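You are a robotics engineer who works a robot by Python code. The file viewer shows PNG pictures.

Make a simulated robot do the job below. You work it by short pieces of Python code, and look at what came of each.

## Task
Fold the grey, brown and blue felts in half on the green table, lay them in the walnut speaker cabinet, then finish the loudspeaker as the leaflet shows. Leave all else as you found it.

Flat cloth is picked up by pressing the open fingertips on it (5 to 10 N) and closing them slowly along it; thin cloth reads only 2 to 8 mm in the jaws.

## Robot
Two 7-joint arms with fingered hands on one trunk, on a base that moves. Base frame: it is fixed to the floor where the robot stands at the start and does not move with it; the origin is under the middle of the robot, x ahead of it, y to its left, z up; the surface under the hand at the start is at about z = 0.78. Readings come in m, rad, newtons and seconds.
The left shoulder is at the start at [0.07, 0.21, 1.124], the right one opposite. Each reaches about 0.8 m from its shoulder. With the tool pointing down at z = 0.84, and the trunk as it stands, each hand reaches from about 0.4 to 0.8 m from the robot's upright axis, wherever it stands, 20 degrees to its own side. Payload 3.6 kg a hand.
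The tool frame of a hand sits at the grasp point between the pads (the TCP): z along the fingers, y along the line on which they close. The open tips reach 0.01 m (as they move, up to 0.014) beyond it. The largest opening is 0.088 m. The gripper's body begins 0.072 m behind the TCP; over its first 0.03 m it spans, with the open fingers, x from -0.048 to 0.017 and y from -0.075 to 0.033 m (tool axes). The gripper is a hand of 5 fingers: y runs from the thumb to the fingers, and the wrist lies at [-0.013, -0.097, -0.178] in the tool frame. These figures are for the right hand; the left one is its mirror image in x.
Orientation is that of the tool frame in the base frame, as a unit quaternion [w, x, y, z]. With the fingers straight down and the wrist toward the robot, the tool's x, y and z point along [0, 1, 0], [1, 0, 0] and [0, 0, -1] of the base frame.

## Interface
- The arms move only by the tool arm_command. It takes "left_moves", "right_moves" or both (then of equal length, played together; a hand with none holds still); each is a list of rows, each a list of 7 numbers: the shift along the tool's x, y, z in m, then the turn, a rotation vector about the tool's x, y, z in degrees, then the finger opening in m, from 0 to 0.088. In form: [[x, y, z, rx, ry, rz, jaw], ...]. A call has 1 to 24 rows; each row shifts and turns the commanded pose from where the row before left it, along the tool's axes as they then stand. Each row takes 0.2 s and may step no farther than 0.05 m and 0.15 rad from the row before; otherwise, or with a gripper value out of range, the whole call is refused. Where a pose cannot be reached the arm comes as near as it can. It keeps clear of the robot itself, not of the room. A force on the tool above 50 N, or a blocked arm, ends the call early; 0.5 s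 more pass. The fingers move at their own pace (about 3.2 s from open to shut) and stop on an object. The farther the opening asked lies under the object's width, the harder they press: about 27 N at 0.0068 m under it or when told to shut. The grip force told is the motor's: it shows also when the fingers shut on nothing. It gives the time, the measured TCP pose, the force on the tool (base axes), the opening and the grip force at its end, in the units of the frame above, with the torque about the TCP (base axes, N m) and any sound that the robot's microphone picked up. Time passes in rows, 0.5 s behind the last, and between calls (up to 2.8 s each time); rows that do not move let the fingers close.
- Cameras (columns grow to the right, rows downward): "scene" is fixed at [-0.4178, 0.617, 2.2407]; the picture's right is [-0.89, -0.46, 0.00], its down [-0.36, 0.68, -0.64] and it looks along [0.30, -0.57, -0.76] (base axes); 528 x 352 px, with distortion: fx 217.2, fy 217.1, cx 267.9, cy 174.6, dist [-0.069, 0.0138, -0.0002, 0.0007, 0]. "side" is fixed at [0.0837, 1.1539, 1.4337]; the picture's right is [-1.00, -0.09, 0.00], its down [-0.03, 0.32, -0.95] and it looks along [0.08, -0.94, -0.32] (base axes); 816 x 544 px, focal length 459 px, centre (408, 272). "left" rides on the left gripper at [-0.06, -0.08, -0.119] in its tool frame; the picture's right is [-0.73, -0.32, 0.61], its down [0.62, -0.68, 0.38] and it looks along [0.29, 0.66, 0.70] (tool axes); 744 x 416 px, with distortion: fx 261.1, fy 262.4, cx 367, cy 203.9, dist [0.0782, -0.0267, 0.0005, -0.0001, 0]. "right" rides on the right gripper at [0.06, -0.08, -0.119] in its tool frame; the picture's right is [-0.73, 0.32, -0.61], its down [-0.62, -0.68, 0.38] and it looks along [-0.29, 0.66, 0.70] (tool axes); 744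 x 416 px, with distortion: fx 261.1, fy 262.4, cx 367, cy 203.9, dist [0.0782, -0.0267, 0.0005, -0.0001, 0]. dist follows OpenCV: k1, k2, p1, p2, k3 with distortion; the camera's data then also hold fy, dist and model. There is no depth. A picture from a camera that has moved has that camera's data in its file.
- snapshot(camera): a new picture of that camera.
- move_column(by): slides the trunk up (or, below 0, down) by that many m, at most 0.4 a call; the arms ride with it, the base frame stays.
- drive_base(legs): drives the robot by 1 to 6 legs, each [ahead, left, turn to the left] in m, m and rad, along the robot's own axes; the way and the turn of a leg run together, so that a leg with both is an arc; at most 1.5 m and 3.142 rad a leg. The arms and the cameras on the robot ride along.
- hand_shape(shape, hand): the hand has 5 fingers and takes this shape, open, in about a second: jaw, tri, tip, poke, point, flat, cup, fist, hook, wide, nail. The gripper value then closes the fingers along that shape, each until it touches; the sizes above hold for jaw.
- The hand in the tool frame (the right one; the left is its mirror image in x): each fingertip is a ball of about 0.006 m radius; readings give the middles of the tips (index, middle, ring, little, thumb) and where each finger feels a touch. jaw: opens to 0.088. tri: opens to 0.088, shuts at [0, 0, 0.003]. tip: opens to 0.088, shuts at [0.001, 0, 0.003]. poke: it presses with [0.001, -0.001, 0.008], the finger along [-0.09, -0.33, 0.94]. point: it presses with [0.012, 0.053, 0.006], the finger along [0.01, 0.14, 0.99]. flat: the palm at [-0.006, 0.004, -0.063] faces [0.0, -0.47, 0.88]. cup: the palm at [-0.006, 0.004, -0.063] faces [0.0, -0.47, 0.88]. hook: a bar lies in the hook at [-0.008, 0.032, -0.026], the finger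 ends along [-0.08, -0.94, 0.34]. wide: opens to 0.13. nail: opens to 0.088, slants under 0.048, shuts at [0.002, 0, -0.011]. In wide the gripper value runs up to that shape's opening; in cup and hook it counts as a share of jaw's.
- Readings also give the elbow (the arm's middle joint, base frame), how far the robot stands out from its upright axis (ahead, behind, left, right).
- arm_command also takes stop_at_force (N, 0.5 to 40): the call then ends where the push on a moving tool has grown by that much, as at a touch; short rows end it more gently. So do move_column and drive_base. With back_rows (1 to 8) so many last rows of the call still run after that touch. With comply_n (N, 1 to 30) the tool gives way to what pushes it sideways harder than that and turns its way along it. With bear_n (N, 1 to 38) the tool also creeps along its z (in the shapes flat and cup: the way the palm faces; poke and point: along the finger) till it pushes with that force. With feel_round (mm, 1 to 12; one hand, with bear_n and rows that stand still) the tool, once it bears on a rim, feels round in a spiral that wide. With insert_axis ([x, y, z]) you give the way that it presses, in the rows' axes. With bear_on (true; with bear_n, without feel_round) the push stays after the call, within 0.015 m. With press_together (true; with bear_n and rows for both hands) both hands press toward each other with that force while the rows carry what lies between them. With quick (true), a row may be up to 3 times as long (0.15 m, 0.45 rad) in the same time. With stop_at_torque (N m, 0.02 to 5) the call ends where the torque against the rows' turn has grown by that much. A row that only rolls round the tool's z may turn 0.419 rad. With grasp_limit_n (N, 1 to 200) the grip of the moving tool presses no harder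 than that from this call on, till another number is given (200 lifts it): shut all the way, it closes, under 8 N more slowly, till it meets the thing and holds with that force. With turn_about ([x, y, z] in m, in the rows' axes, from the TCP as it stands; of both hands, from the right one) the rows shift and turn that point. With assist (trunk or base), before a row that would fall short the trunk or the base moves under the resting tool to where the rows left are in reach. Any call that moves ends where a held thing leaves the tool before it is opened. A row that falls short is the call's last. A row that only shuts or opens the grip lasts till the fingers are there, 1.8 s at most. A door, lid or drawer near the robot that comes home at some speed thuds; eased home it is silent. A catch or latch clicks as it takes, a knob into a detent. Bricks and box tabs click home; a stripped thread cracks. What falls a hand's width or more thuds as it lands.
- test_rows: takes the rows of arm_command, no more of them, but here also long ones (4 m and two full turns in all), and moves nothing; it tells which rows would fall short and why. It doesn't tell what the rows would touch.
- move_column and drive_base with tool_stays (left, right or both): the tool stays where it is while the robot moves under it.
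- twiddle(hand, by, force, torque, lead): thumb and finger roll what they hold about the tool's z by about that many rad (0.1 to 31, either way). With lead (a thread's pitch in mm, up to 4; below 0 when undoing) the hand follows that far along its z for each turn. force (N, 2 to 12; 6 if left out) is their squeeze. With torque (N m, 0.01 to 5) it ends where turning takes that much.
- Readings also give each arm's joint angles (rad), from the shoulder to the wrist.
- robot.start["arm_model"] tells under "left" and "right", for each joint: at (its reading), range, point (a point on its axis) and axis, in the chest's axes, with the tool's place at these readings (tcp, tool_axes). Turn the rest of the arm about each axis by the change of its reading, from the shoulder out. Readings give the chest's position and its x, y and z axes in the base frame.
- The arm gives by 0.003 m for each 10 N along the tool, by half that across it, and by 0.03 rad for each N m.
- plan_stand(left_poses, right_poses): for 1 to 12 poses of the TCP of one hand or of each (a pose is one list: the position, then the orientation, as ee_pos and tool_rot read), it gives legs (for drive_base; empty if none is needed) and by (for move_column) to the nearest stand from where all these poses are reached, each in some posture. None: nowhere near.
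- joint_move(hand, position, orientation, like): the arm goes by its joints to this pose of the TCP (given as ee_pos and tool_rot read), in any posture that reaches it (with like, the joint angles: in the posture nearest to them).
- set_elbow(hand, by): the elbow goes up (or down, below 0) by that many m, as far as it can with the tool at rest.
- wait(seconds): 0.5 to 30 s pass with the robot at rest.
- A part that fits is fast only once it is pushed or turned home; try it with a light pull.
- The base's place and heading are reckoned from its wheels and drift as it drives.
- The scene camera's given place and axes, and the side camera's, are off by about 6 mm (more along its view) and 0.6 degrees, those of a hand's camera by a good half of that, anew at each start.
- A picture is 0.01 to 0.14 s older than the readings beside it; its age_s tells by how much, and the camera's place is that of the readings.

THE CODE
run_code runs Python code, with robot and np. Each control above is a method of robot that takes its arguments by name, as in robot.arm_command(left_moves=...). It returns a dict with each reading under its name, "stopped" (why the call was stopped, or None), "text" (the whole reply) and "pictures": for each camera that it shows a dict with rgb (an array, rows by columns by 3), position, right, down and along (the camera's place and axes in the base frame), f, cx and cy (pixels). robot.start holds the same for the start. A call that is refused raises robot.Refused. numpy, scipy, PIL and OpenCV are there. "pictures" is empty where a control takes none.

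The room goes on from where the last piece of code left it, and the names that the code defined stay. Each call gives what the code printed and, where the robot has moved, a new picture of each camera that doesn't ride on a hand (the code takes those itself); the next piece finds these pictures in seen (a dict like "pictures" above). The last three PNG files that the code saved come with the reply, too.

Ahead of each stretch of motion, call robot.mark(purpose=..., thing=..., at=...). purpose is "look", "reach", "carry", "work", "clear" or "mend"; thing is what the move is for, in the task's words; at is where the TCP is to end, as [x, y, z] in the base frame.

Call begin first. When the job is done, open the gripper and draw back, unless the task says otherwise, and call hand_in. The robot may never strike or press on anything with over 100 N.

Request:
begin()

```text
The code runs in /workdir/runs/start0.
t: 0.0
left_ee_pos: [0.5594, 0.0987, 0.982]
left_tool_rot: [-0.001, 0.707, 0.708, -0.001]
left_force: [0.0, 0.0, 0.0]
left_wrist_torque: [0.0, 0.0, 0.0]
left_gripper_width: 0.0877
left_gripper_force: 0.0
left_shape: jaw
left_fingertips: [[-0.0045, 0.0486, 0.0017], [0.0081, 0.0491, 0.0034], [0.023, 0.05, 0.0007], [0.0361, 0.0475, -0.0166], [-0.0004, -0.0502, 0.0013]]
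left_joint angles: [1.936, 0.618, -1.908, 1.862, -1.962, 1.176, -1.777]
left_elbow: [0.322, 0.366, 1.21]
right_ee_pos: [0.4433, -0.3553, 1.0375]
right_tool_rot: [0.0, 0.705, 0.709, 0.0]
right_force: [0.0, 0.0, 0.0]
right_wrist_torque: [0.0, 0.0, 0.0]
right_gripper_width: 0.0877
right_gripper_force: 0.0
right_shape: jaw
right_fingertips: [[0.005, 0.0493, 0.0021], [-0.0091, 0.0501, 0.0036], [-0.0227, 0.0495, 0.0003], [-0.036, 0.0487, -0.0154], [0.0003, -0.05, 0.0008]]
right_joint angles: [2.548, 1.539, -2.232, 2.18, 1.386, -1.292, 0.658]
right_elbow: [0.103, -0.516, 1.141]
trunk travel left (down, up): [-0.66, 0.28]
robot x, y, heading: [0.0002, -0.0021, -0.0]
stands out: [0.62, 0.27, 0.43, 0.58]
chest position: [0.0027, -0.001, 1.1239]
chest axes: [[1.0, 0.0, -0.0024], [0.0, 1.0, 0.0009], [0.0024, -0.0009, 1.0]]
at 0 s; pictures: scene, side
```

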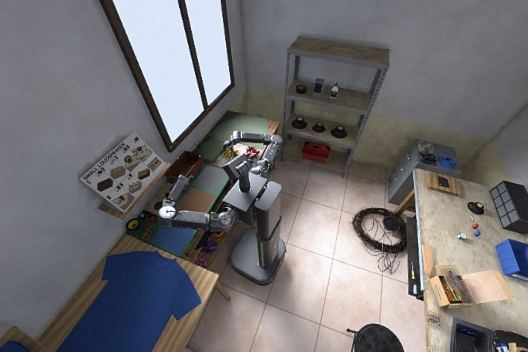

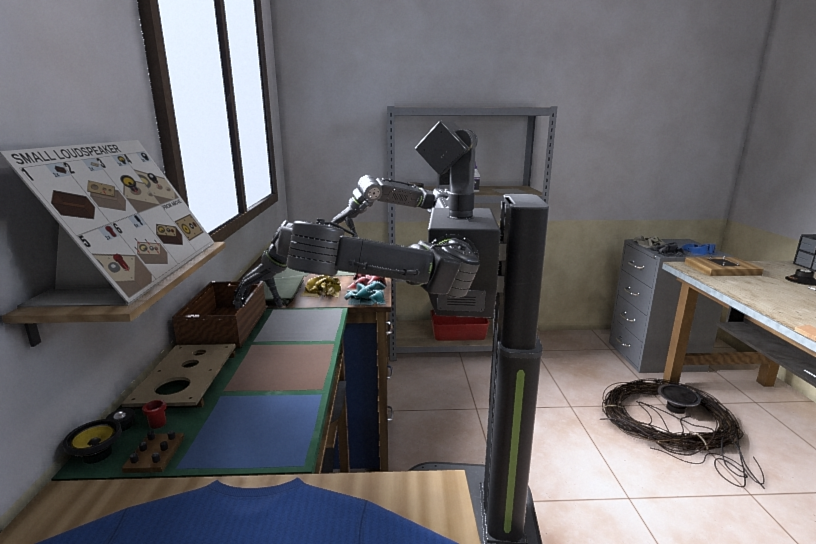

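```python
from PIL import Image
import cv2, json
print(robot.start.keys())
print(robot.start["arm_model"])
P={}
for c in ["scene","side","left","right"]:
    r=robot.snapshot(camera=c)
    P[c]=r["pictures"][c]
    print(c,{k:v for k,v in P[c].items() if k!='rgb'})
def save(img,name,s=1,box=None):
    im=Image.fromarray(img)
    if box: im=im.crop(box)
    if s!=1: im=im.resize((int(im.width*s),int(im.height*s)),Image.LANCZOS)
    im.save(name)
save(P['left']['rgb'],'l.png',2)
save(P['right']['rgb'],'r.png',2)
save(P['side']['rgb'],'s.png',5,(0,120,240,330))
print([m for m in dir(robot) if not m.startswith('_')])
```

```text
dict_keys(['stopped', 'text', 't', 'left_ee_pos', 'left_tool_rot', 'left_force', 'left_wrist_torque', 'left_gripper_width', 'left_gripper_force', 'left_shape', 'left_fingertips', 'left_joint angles', 'left_elbow', 'right_ee_pos', 'right_tool_rot', 'right_force', 'right_wrist_torque', 'right_gripper_width', 'right_gripper_force', 'right_shape', 'right_fingertips', 'right_joint angles', 'right_elbow', 'trunk travel left (down, up)', 'robot x, y, heading', 'stands out', 'chest position', 'chest axes', 'pictures', 'arm_model'])
{'left': {'at': [1.93574, 0.6175, -1.90747, 1.86174, -1.96123, 1.17688, -1.77727], 'range': [[-1.15192, 2.96706], [-0.40143, 2.56563], [-2.56563, 2.56563], [0.03491, 2.51327], [-2.86234, 2.86234], [-1.41372, 1.41372], [-3.00197, 3.00197]], 'point': [[0.0673, 0.1434, 0.0002], [0.0673, 0.2113, 0.0001], [0.1373, 0.2646, 0.027], [0.319, 0.3666, 0.0865], [0.3813, 0.2921, 0.076], [0.4573, 0.1132, 0.0383], [0.4905, 0.1132, -0.0056]], 'axis': [[0.0, -1.0, 0.0009], [-0.3591, 0.0009, 0.9333], [-0.761, -0.5792, -0.2923], [0.1605, 0.2685, -0.9498], [-0.3839, 0.9035, 0.1905], [0.7798, 0.2068, 0.5908], [-0.6039, 0.0001, 0.797]], 'slides': [False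, False, False, False, False, False, False], 'tcp': [0.5546, 0.1005, -0.1393], 'tool_axes': [[-0.0013, 1.0, -0.0012], [1.0, 0.0013, 0.0026], [0.0026, -0.0012, -1.0]]}, 'right': {'at': [2.54783, 1.53903, -2.23245, 2.17939, 1.38579, -1.29224, 0.65834], 'range': [[-1.15192, 2.96706], [-0.40143, 2.56563], [-2.56563, 2.56563], [0.03491, 2.51327], [-2.86234, 2.86234], [-1.41372, 1.41372], [-3.00197, 3.00197]], 'point': [[0.0673, -0.1413, 0.0004], [0.0673, -0.2093, 0.0005], [0.0689, -0.3012, 0.003], [0.1004, -0.5151, 0.018], [0.1882, -0.4834, 0.0462], [0.3405, -0.3661, 0.0939], [0.3739, -0.366, 0.0501]], 'axis': [[0.0, -1.0, 0.0009], [0.8302, -0.0005, -0.5575], [0.0177, -0.9995, 0.0273], [-0.3127, 0.0204, 0.9496], [0.769, 0.5922, 0.2405], [0.4905, -0.788, 0.3721], [0.6056, 0.0012, -0.7958]], 'slides': [False, False, False, False, False, False, False], 'tcp': [0.4382, -0.3534, -0.0835], 'tool_axes': [[-0.0045, 1.0, -0.002], [1.0, 0.0045, 0.0047], [0.0048, -0.002, -1.0]]}}
scene {'position': array([-0.4178,  0.617 ,  2.2407]), 'right': array([-0.8855, -0.4647,  0.    ]), 'down': array([-0.3552,  0.6769, -0.6447]), 'along': array([ 0.2996, -0.5709, -0.7644]), 'f': 217.2, 'cx': 267.9, 'cy': 174.6, 'fy': 217.1, 'dist': array([-0.069 ,  0.0138, -0.0002,  0.0007,  0.    ]), 'model': 'radial', 'age_s': 0.089}
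side {'position': array([0.0837, 1.1539, 1.4337]), 'right': array([-0.9961, -0.0879,  0.    ]), 'down': array([-0.028 ,  0.3178, -0.9477]), 'along': array([ 0.0833, -0.9441, -0.319 ]), 'f': 458.7, 'cx': 408.0, 'cy': 272.0, 'age_s': 0.124}
left {'position': array([0.4793, 0.0391, 1.1014]), 'right': array([-0.324 , -0.7267, -0.6058]), 'down': array([-0.683 ,  0.6227, -0.3817]), 'along': array([ 0.6546,  0.2901, -0.6981]), 'f': 261.1, 'cx': 367.0, 'cy': 203.9, 'fy': 262.4, 'dist': array([ 0.0782, -0.0267,  0.0005, -0.0001,  0.    ]), 'model': 'radial', 'age_s': 0.037}
right {'position': array([ 0.3644, -0.2961,  1.1566]), 'right': array([ 0.3265, -0.7238,  0.6078]), 'down': array([-0.6789, -0.6271, -0.382 ]), 'along': array([ 0.6576, -0.2879, -0.6962]), 'f': 261.1, 'cx': 367.0, 'cy': 203.9, 'fy': 262.4, 'dist': array([ 0.0782, -0.0267,  0.0005, -0.0001,  0.    ]), 'model': 'radial', 'age_s': 0.054}
['Refused', 'start']
at 0 s; pictures: l.png, r.png, s.png
```

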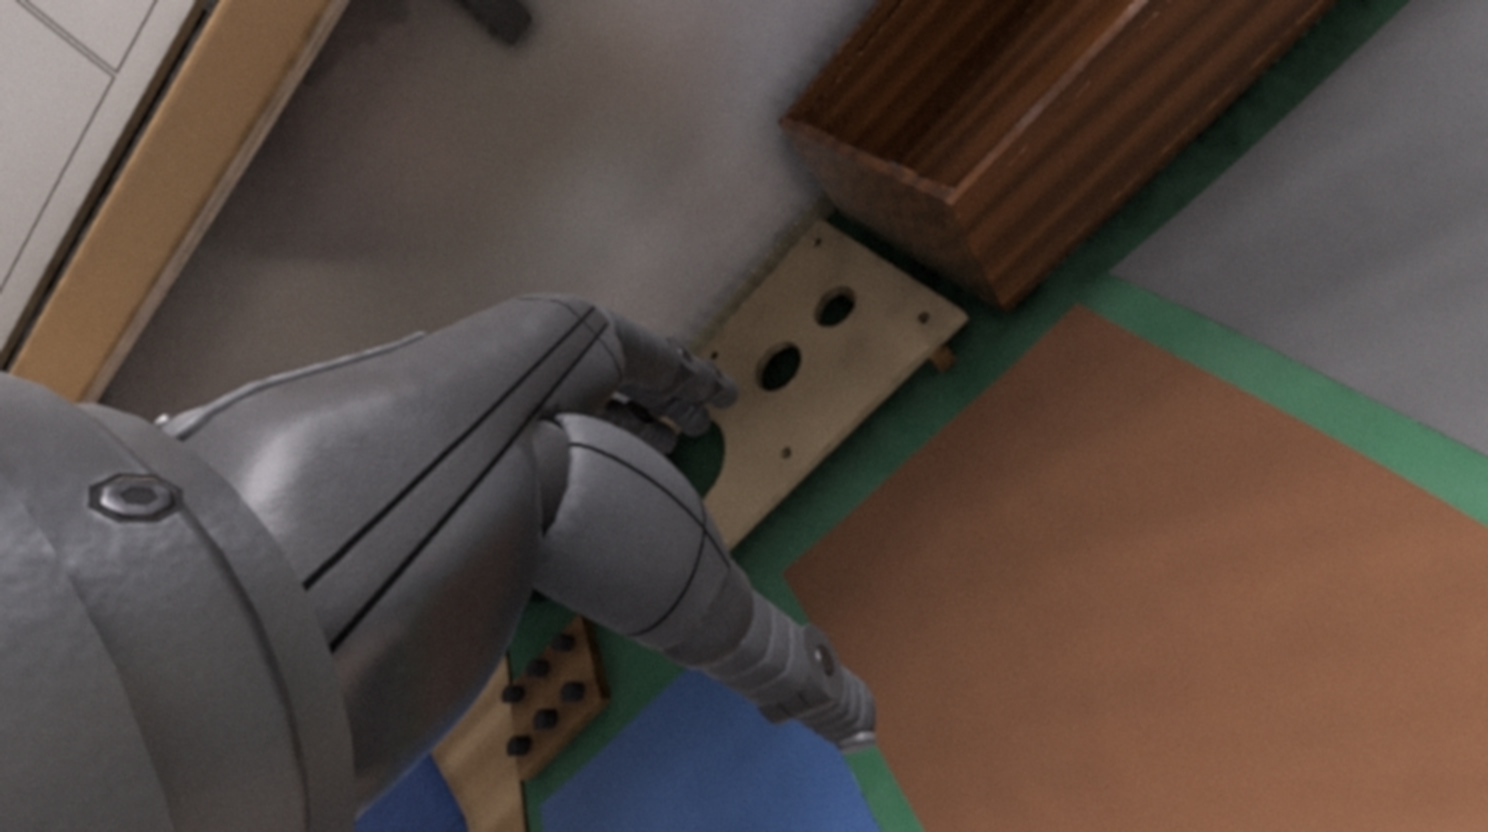

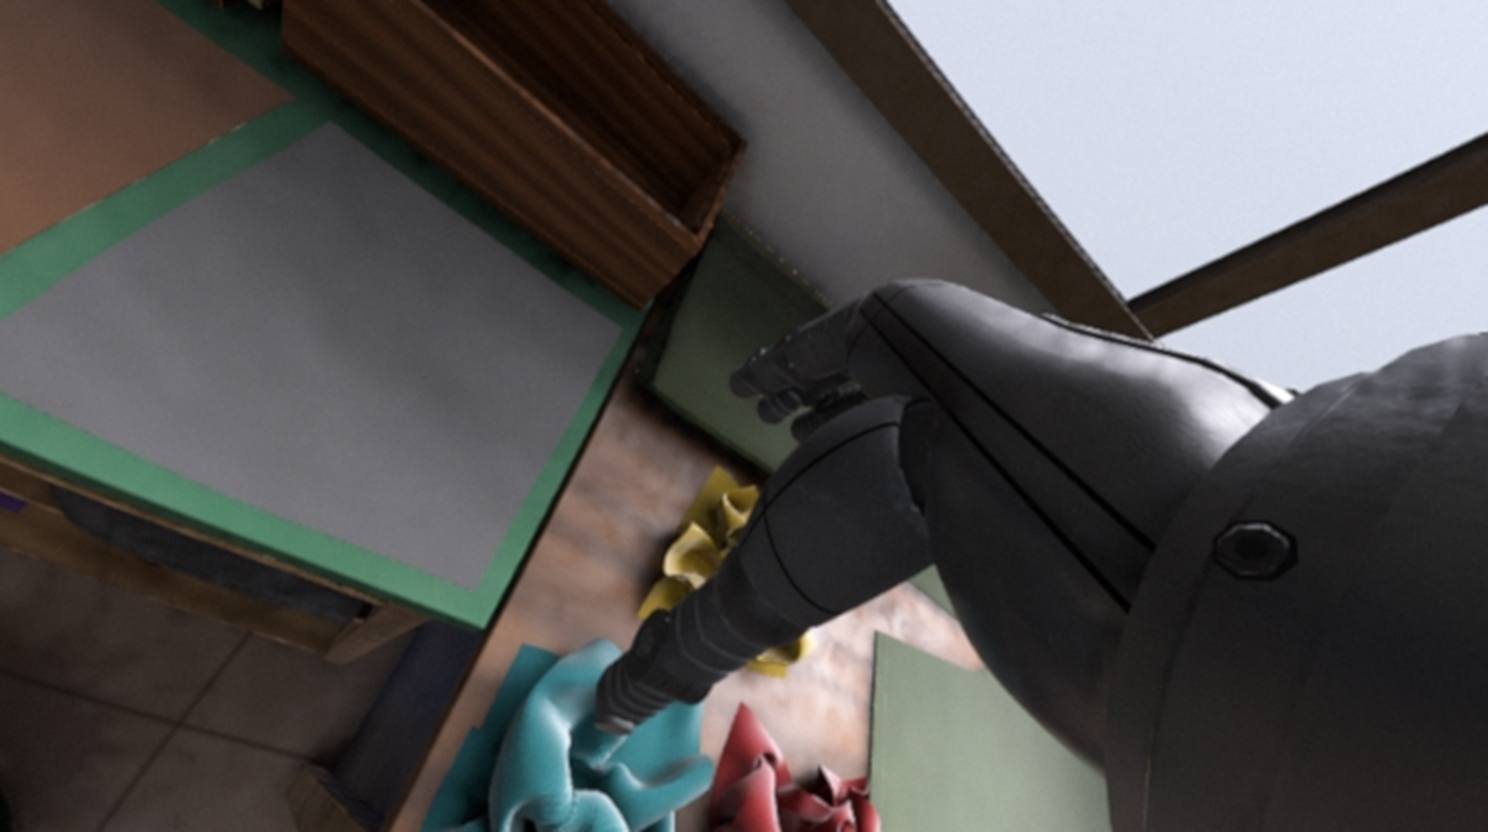

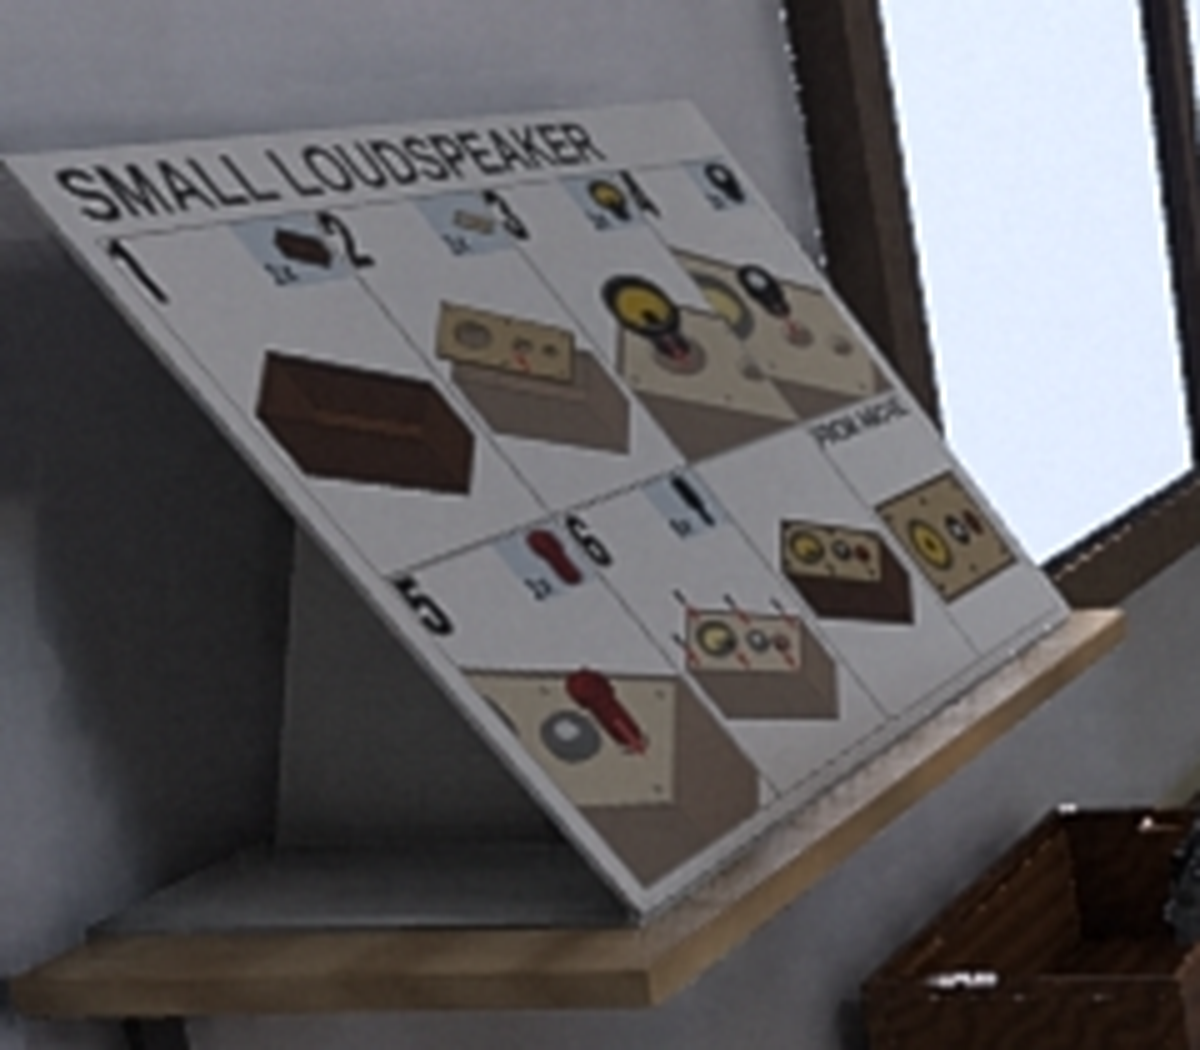

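```python
def snap(c,n=1):
    ps=[robot.snapshot(camera=c)["pictures"][c] for i in range(n)]
    p=dict(ps[-1]); p['rgb']=np.mean([q['rgb'].astype(float) for q in ps],0).round().astype(np.uint8)
    return p
S0=snap('side',6); C0=snap('scene',6); L0=snap('left',4); R0=snap('right',4)
src=np.float32([[0,120+158/5],[690/5,120+100/5],[1068/5,120+615/5],[638/5,120+915/5]])-0.5
dst=np.float32([[0,0],[1600,0],[1600,1100],[0,1100]])
H=cv2.getPerspectiveTransform(src,dst)
save(cv2.warpPerspective(S0['rgb'],H,(1600,1100),flags=cv2.INTER_CUBIC),'a.png')
save(S0['rgb'],'b.png',5,(40,260,380,500))
save(C0['rgb'],'c.png',7,(70,110,290,280))
print(robot.wait.__doc__)
```

```text
None
at 0 s; pictures: a.png, b.png, c.png
```

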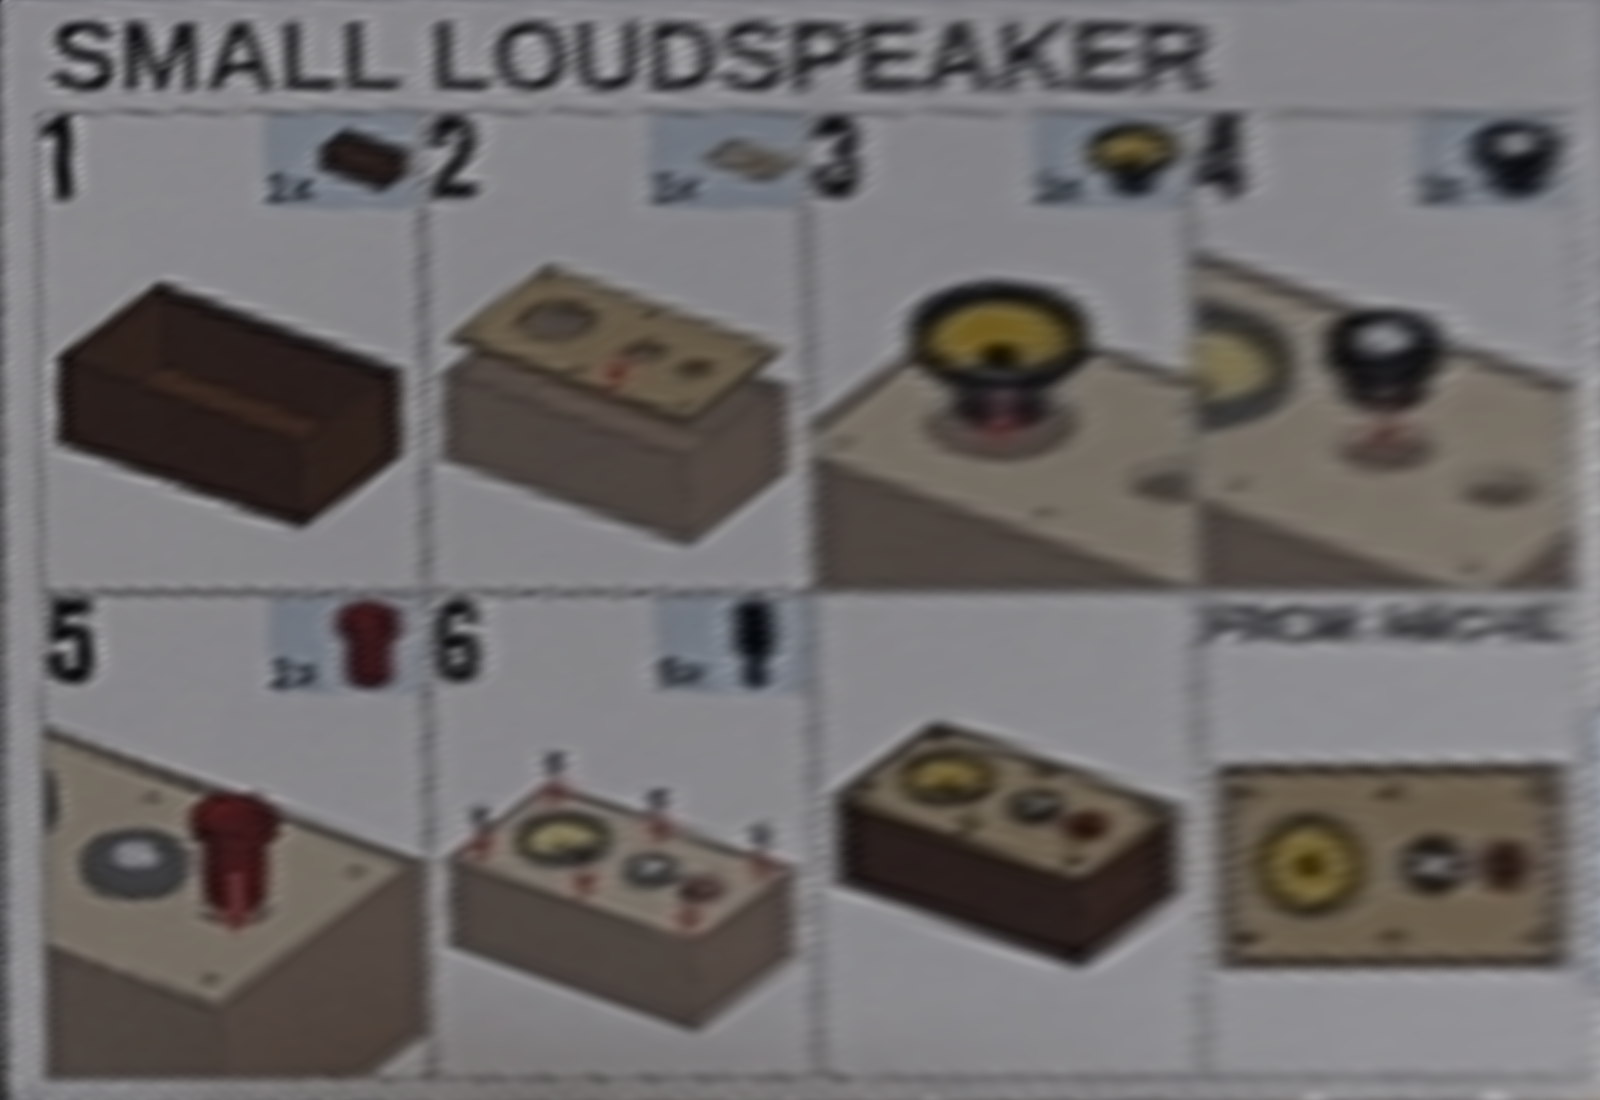

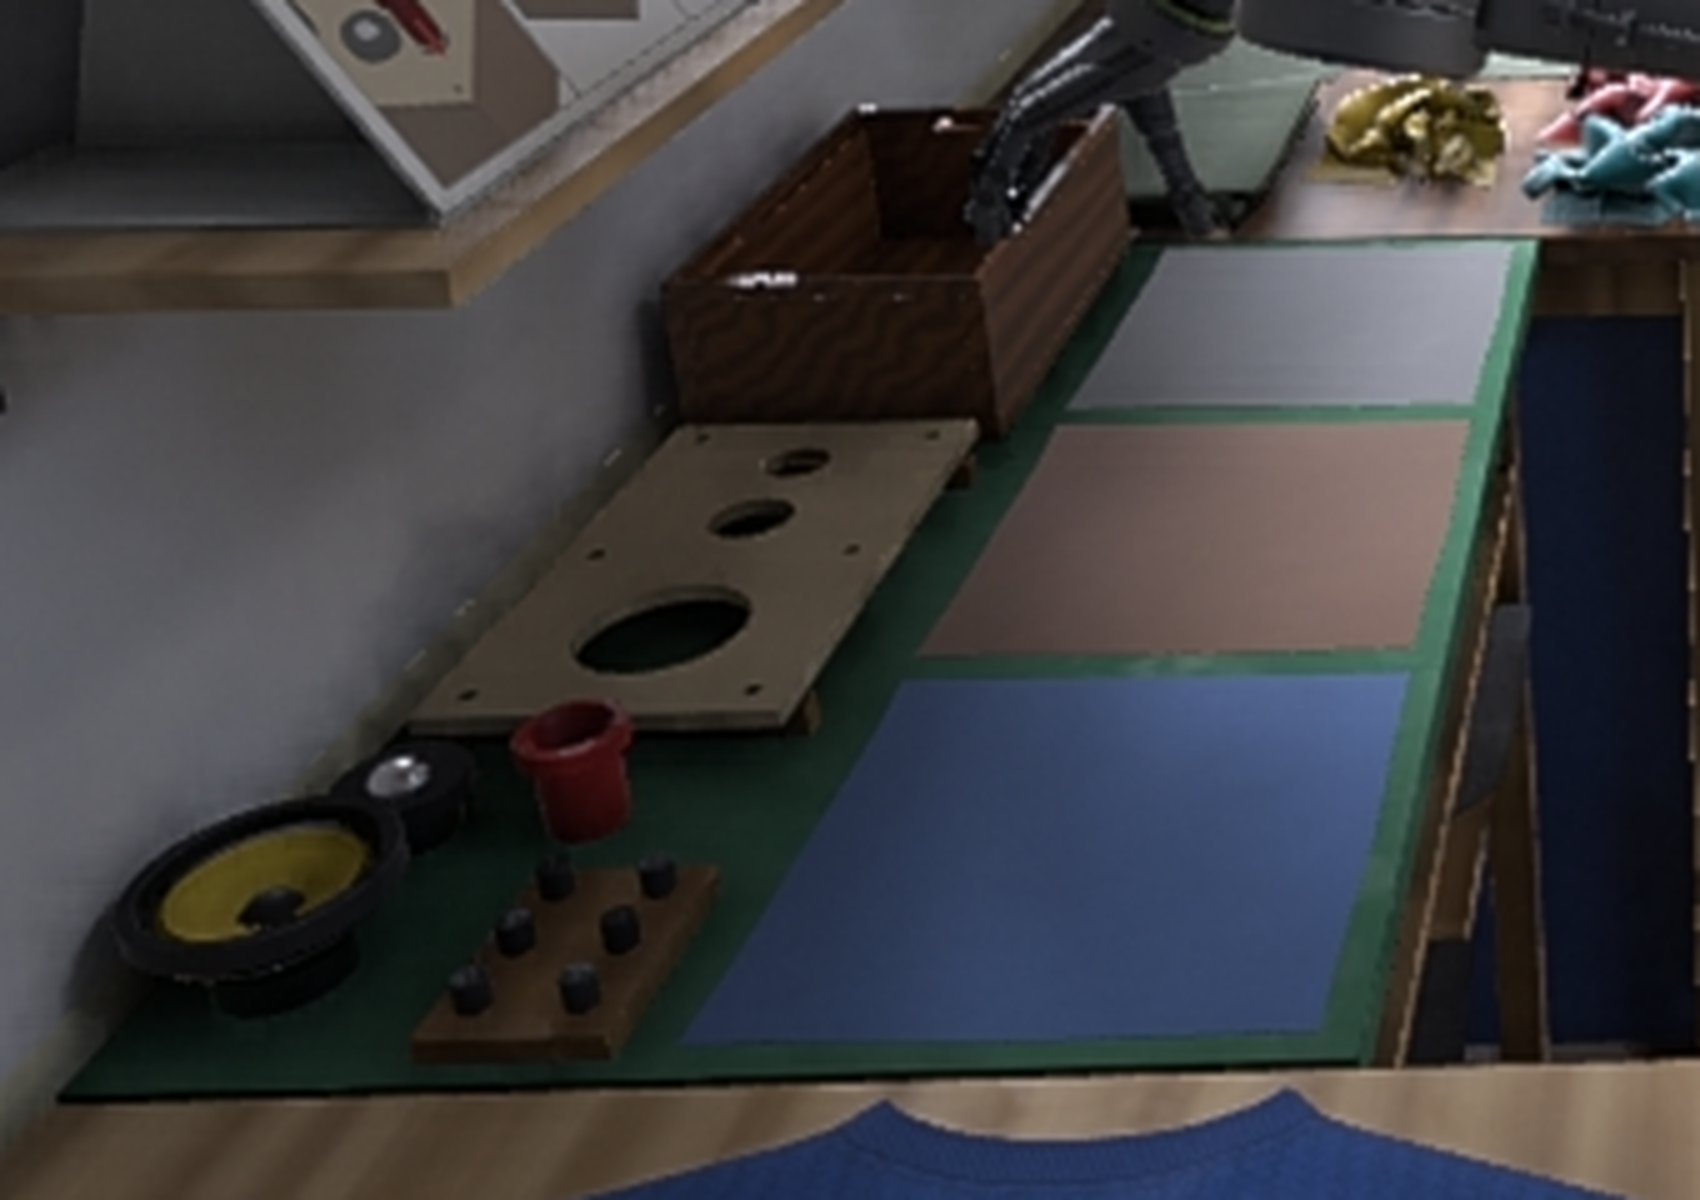

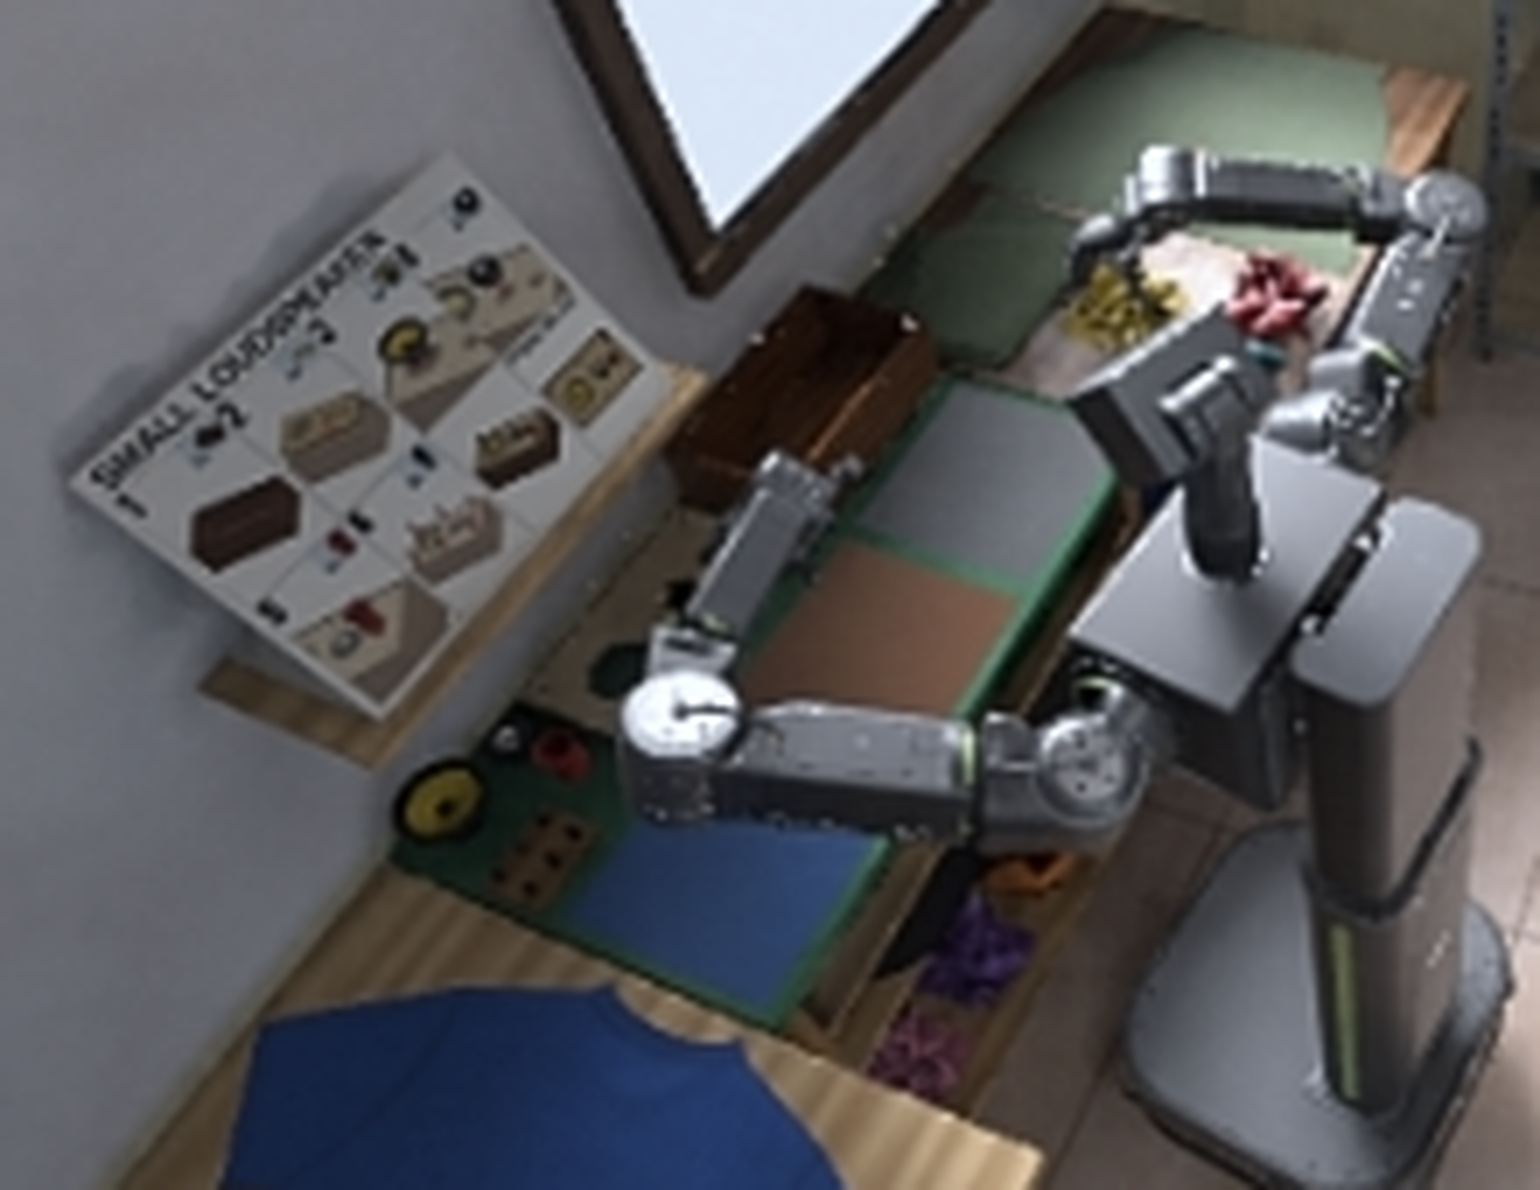

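```python
from scipy.spatial.transform import Rotation as Rot, Slerp
from PIL import ImageDraw
np.set_printoptions(precision=4,suppress=True,linewidth=160)
def Kd(p):
    K=np.array([[p['f'],0,p['cx']],[0,p.get('fy',p['f']),p['cy']],[0,0,1.]])
    return K,np.array(p.get('dist',np.zeros(5)),float)
def Rc(p):
    M=np.array([p['right'],p['down'],p['along']],float)
    u,s,vt=np.linalg.svd(M); return u@vt
def ray(p,u,v):
    K,d=Kd(p)
    n=cv2.undistortPointsIter(np.array([[[u,v]]],float),K,d,None,None,(3,100,1e-9))[0,0]
    r=Rc(p).T@np.array([n[0],n[1],1]); return np.array(p['position'],float),r/np.linalg.norm(r)
def onz(p,u,v,z):
    o,r=ray(p,u,v); return o+r*(z-o[2])/r[2]
def proj(p,X):
    X=np.asarray(X,float); c=(X-p['position'])@Rc(p).T
    K,d=Kd(p); x=c[...,0]/c[...,2]; y=c[...,1]/c[...,2]; r2=x*x+y*y
    f=1+d[0]*r2+d[1]*r2*r2+d[4]*r2**3
    xd=x*f+2*d[2]*x*y+d[3]*(r2+2*x*x); yd=y*f+d[2]*(r2+2*y*y)+2*d[3]*x*y
    bad=(c[...,2]<=0)|(r2>3.3)
    return np.stack([np.where(bad,-1e4,K[0,0]*xd+K[0,2]),np.where(bad,-1e4,K[1,1]*yd+K[1,2])],-1)
def tri(*obs):
    A=np.zeros((3,3)); b=np.zeros(3); rs=[]
    for p,u,v in obs:
        o,r=ray(p,u,v); M=np.eye(3)-np.outer(r,r); A+=M; b+=M@o; rs.append((o,M))
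    X=np.linalg.solve(A,b); return X,[round(float(np.linalg.norm(M@(X-o))),4) for o,M in rs]
def ortho(p,z,xr,yr,res=0.001,grid=0.05,name=None,gain=1.0,pts=None):
    # up = +x, left = +y
    xs=np.arange(xr[1],xr[0],-res); ys=np.arange(yr[1],yr[0],-res)
    X,Y=np.meshgrid(xs,ys,indexing='ij'); uv=proj(p,np.stack([X,Y,np.full_like(X,z)],-1)).astype(np.float32)
    im=cv2.remap(p['rgb'],uv[...,0],uv[...,1],cv2.INTER_CUBIC)
    im=(255*(im/255.)**(1/gain)).astype(np.uint8)
    I=Image.fromarray(im); D=ImageDraw.Draw(I,'RGBA')
    if grid:
        for x in np.arange(np.ceil(xr[0]/grid)*grid,xr[1],grid):
            r=(xr[1]-x)/res; D.line([(0,r),(I.width,r)],fill=(255,255,0,60)); D.text((2,r),f"{x:.3f}",fill=(255,255,0,255))
        for y in np.arange(np.ceil(yr[0]/grid)*grid,yr[1],grid):
            c=(yr[1]-y)/res; D.line([(c,0),(c,I.height)],fill=(255,255,0,60)); D.text((c+2,2),f"{y:.3f}",fill=(255,255,0,255))
    if pts is not None:
        for q in pts:
            c=(yr[1]-q[1])/res; r=(xr[1]-q[0])/res
            D.line([(c-6,r),(c+6,r)],fill=(255,0,0,255)); D.line([(c,r-6),(c,r+6)],fill=(255,0,0,255))
    if name: I.save(name)
    return I
ortho(S0,0.78,(0.25,0.9),(-0.5,0.65),0.0007,name='a.png',gain=1.4)
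ortho(L0,0.78,(0.25,0.9),(-0.5,0.65),0.0007,name='b.png',gain=1.4)
ortho(R0,0.78,(0.25,0.9),(-0.5,0.65),0.0007,name='c.png',gain=1.4)
sb=lambda x,y:(S0,40+(x+.5)/5-.5,260+(y+.5)/5-.5)
l2=lambda x,y:(L0,(x+.5)/2-.5,(y+.5)/2-.5)
r2=lambda x,y:(R0,(x+.5)/2-.5,(y+.5)/2-.5)
print('brown far right',tri(sb(1056,426),l2(1078,303),r2(296,99)),tri(l2(1078,303),r2(296,99)))
print('grey far left',tri(sb(1067,409),l2(1110,273),r2(331,122)),tri(l2(1110,273),r2(331,122)))
print('brown far left',tri(sb(917,655),l2(784,574)))
print('blue far left',tri(sb(681,1043),l2(541,803)))
print('grey far right',tri(sb(1164,251),r2(620,324)))
print('grey near right',tri(sb(1513,246),r2(474,590)))
print('cab top near left',tri(sb(976,280),l2(953,203)))
print('cab top far left',tri(sb(665,285),l2(781,122)))
print('cab bot near left',tri(sb(999,437),l2(1006,309)))
print('cab top near right',tri(sb(1113,108),r2(697,247)))
print('cab top far right',tri(sb(858,108),r2(746,143)))
print('baffle near right',tri(sb(977,420),l2(969,319)))
print('baffle far right',tri(sb(682,425),l2(822,220)))
print('baffle h1',tri(sb(932,435),l2(924,317)),tri(sb(702,439),l2(818,241)),tri(sb(852,549),l2(787,452)),tri(sb(597,554),l2(714,355)))
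```

```text
brown far right (array([ 0.6656, -0.05  ,  0.7815]), [0.0038, 0.0052, 0.0028]) (array([ 0.6589, -0.0523,  0.7897]), [0.0004, 0.0004])
grey far left (array([ 0.6685, -0.072 ,  0.7821]), [0.0035, 0.005, 0.0028]) (array([ 0.6622, -0.0737,  0.7902]), [0.0006, 0.0006])
brown far left (array([0.6349, 0.1947, 0.7778]), [0.0035, 0.0035])
blue far left (array([0.5997, 0.4655, 0.7796]), [0.003, 0.003])
grey far right (array([ 0.7012, -0.3106,  0.7825]), [0.0013, 0.0013])
grey near right (array([ 0.4546, -0.3456,  0.7799]), [0.0003, 0.0003])
cab top near left (array([ 0.6955, -0.0283,  0.8833]), [0.0018, 0.0018])
cab top far left (array([ 0.8723, -0.0031,  0.8853]), [0.0005, 0.0005])
cab bot near left (array([ 0.6929, -0.0278,  0.7813]), [0.0024, 0.0024])
cab top near right (array([ 0.7286, -0.3155,  0.8875]), [0.0003, 0.0003])
cab top far right (array([ 0.9032, -0.2917,  0.8911]), [0.0004, 0.0004])
baffle near right (array([ 0.6917, -0.0055,  0.803 ]), [0.0044, 0.0044])
baffle far right (array([0.8629, 0.0158, 0.8031]), [0.0026, 0.0026])
baffle h1 (array([0.713 , 0.0118, 0.8023]), [0.0023, 0.0023]) (array([0.8437, 0.0294, 0.8033]), [0.0012, 0.0012]) (array([0.6946, 0.1409, 0.8041]), [0.0022, 0.0022]) (array([0.8253, 0.1587, 0.8049]), [0.0016, 0.0016])
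at 0 s; pictures: a.png, b.png, c.png
```

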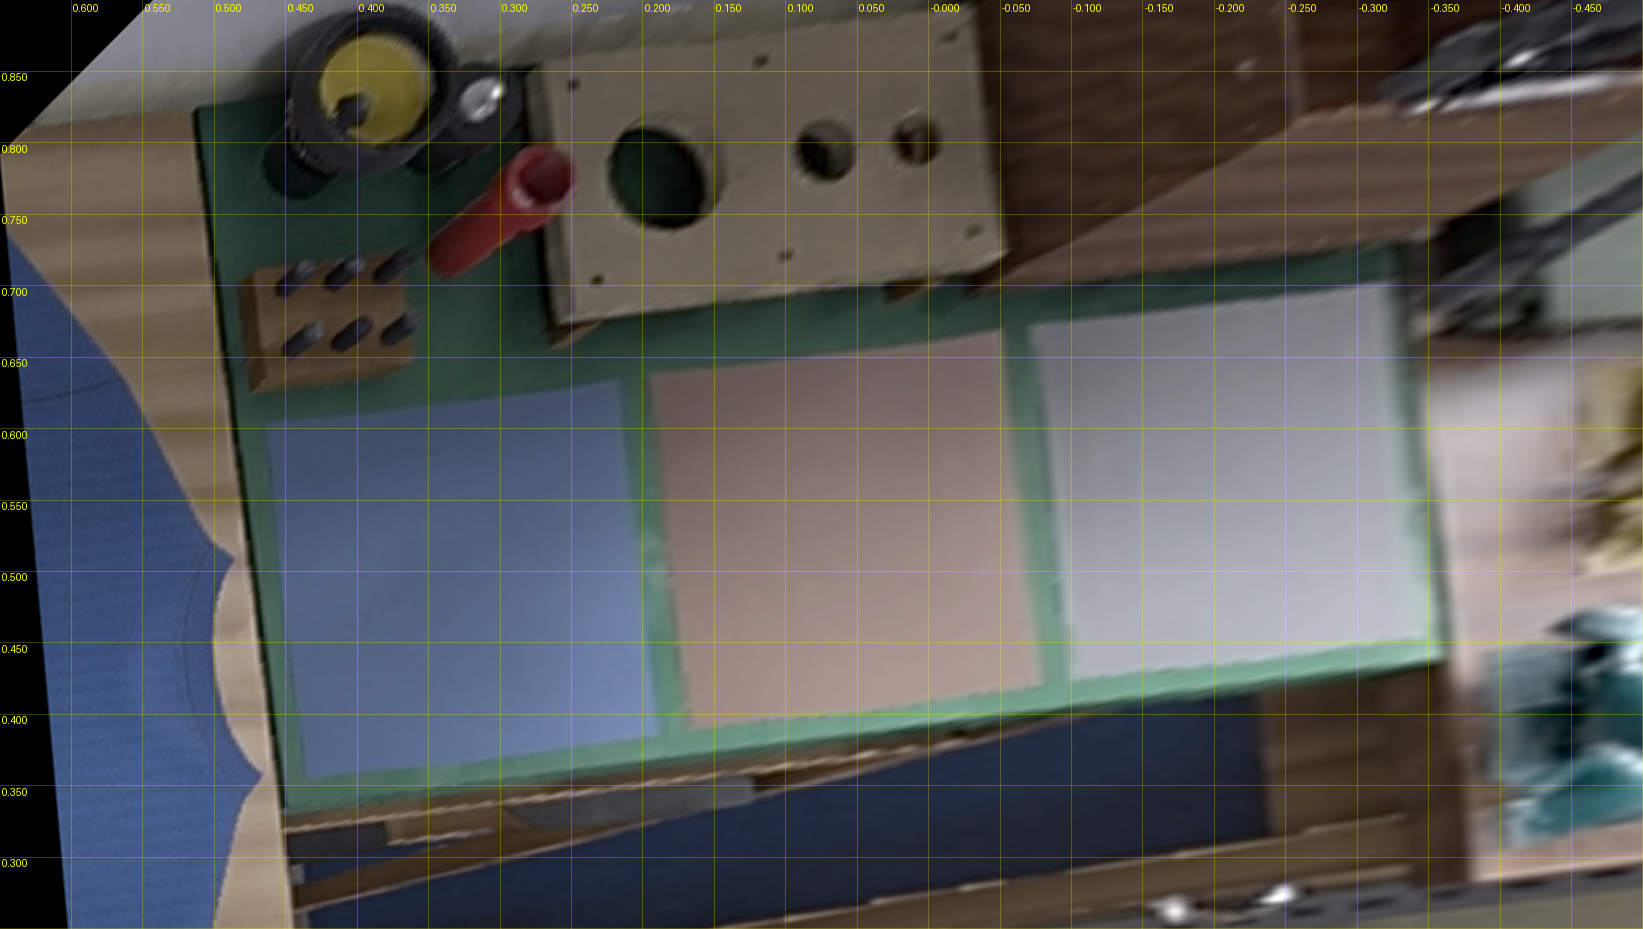

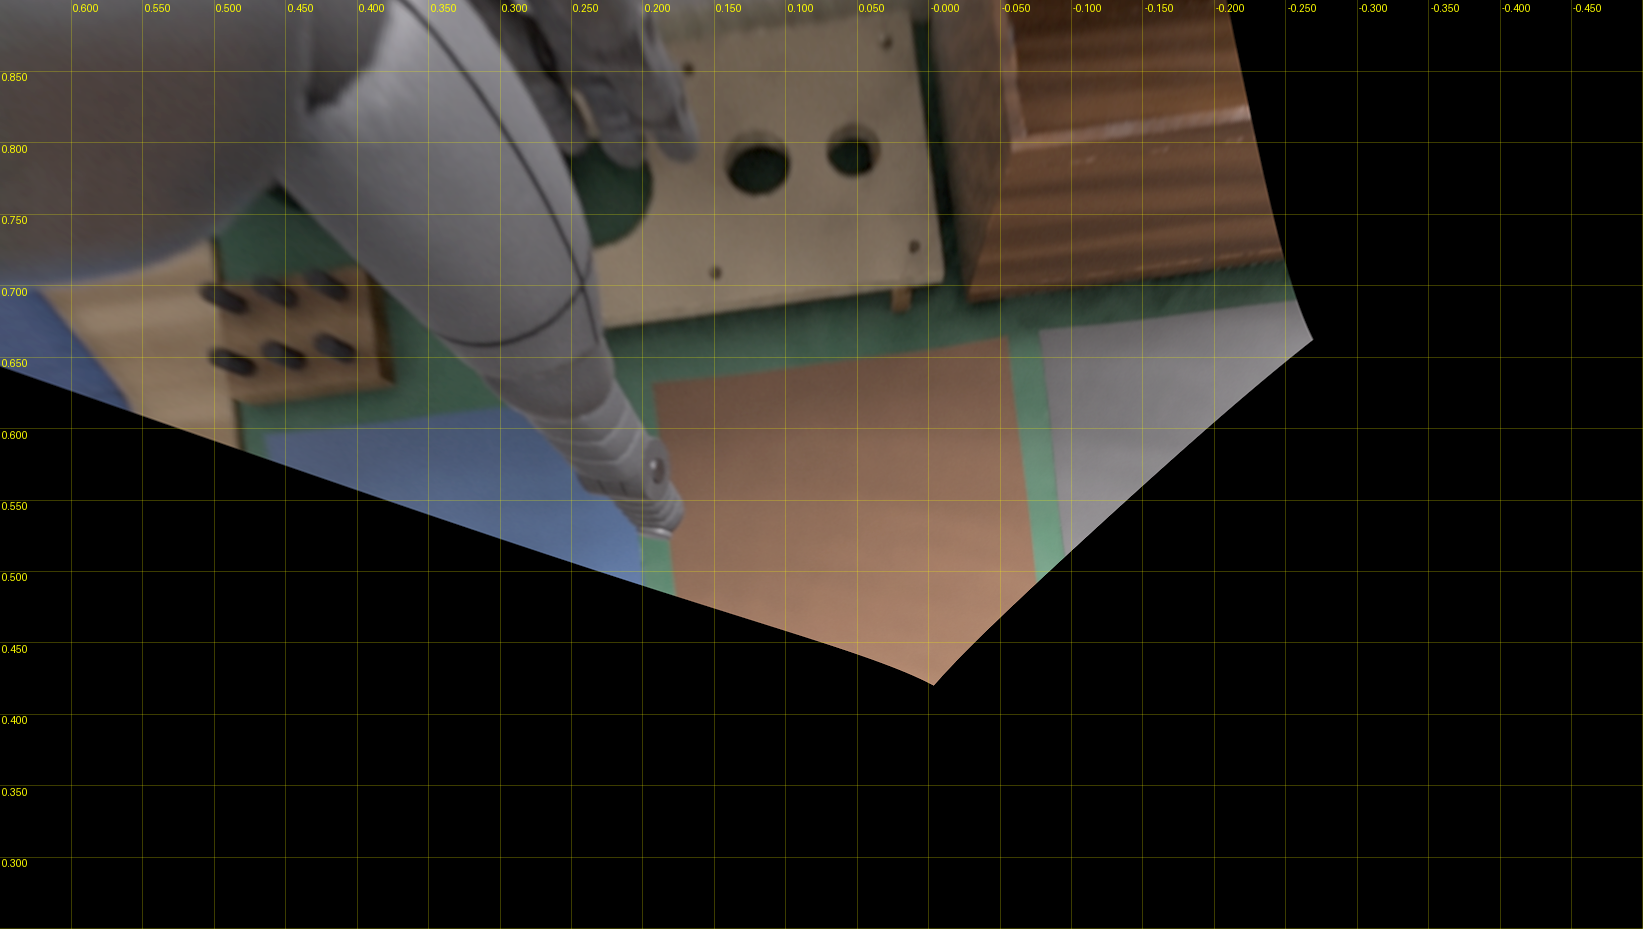

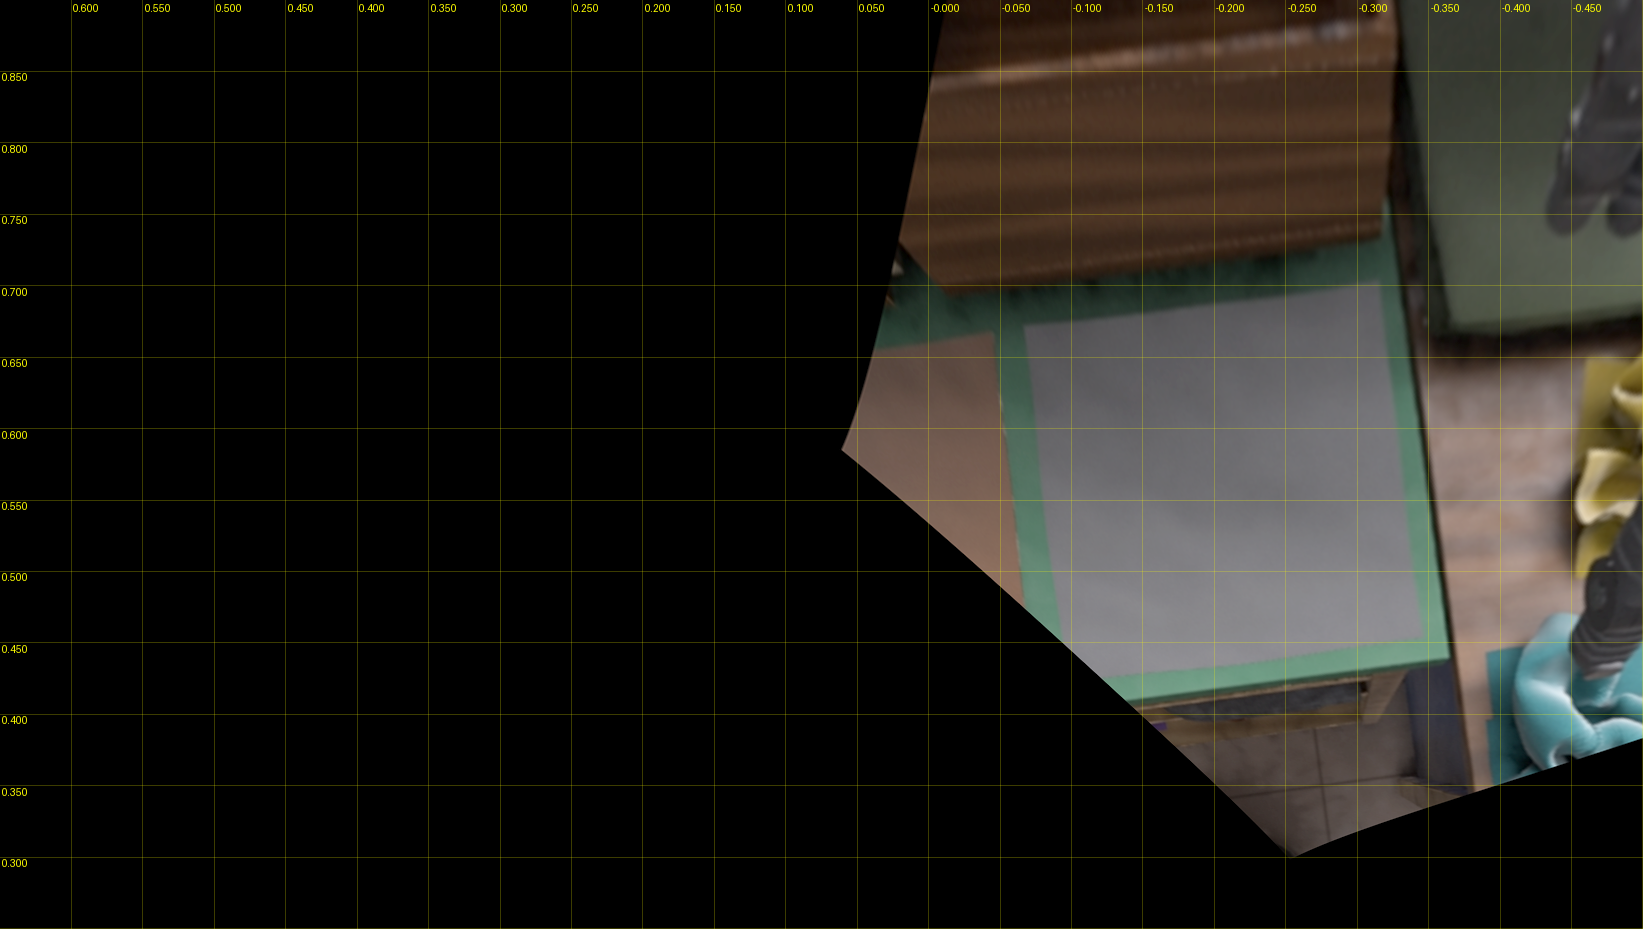

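```python
save((255*(C0['rgb']/255.)**0.7).astype(np.uint8),'a.png',8,(150,160,330,310))
save((255*(S0['rgb']/255.)**0.7).astype(np.uint8),'b.png',4,(260,260,600,544))
save((255*(R0['rgb']/255.)**0.6).astype(np.uint8),'c.png',5,(120,0,400,180))
sl=lambda x,y:(S0,(x+.5)/5-.5,120+(y+.5)/5-.5)
sc=lambda x,y:(C0,70+(x+.5)/7-.5,110+(y+.5)/7-.5)
TH=np.radians(7.1)
def T(X):
    X=np.asarray(X,float); c,s=np.cos(TH),np.sin(TH)
    return np.array([c*X[0]+s*X[1],-s*X[0]+c*X[1],X[2]])
def B(u,v,z):
    c,s=np.cos(TH),np.sin(TH); return np.array([c*u-s*v,s*u+c*v,z])
for n,o in dict(shelf_front_left=(sl(650,970),sc(372,765)),shelf_front_right=(sl(1122,611),sc(708,372)),shelf_back_left=(sl(0,980),sc(200,684)),
  leaf_tl=(sl(0,158),sc(66,489)),leaf_tr=(sl(690,100),sc(446,153)),leaf_bl=(sl(638,915),sc(380,718)),
  woofer=(sb(262,872),sc(440,800)),tweeter=(sb(400,772),sc(506,738)),port=(sb(573,728),sc(556,750)),
  table_fl=(sb(58,1098),sc(388,858)),table_nl=(sb(1365,1057),sc(783,1028))).items():
    X,e=tri(*o); print(n,X,T(X),e)
```

```text
shelf_front_left [0.6196 0.4838 1.1205] [0.6746 0.4035 1.1205] [0.0032, 0.0032]
shelf_front_right [0.6861 0.006  1.1195] [ 0.6816 -0.0789  1.1195] [0.0046, 0.0046]
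shelf_back_left [0.8348 0.5064 1.1173] [0.891  0.3993 1.1173] [0.0013, 0.0013]
leaf_tl [0.7866 0.4739 1.3857] [0.8392 0.3731 1.3857] [0.0027, 0.0027]
leaf_tr [0.8425 0.0594 1.386 ] [ 0.8434 -0.0452  1.386 ] [0.0044, 0.0044]
leaf_bl [0.6466 0.45   1.1258] [0.6972 0.3666 1.1258] [0.0032, 0.0032]
woofer [0.7881 0.442  0.8318] [0.8367 0.3412 0.8318] [0.0034, 0.0034]
tweeter [0.798  0.3522 0.8142] [0.8354 0.2508 0.8142] [0.0036, 0.0036]
port [0.722  0.3397 0.8331] [0.7584 0.2479 0.8331] [0.0037, 0.0037]
table_fl [0.8299 0.5104 0.7783] [0.8866 0.4039 0.7783] [0.003, 0.003]
table_nl [0.3369 0.442  0.7752] [0.3889 0.397  0.7752] [0.0021, 0.0021]
at 0 s; pictures: a.png, b.png, c.png
```

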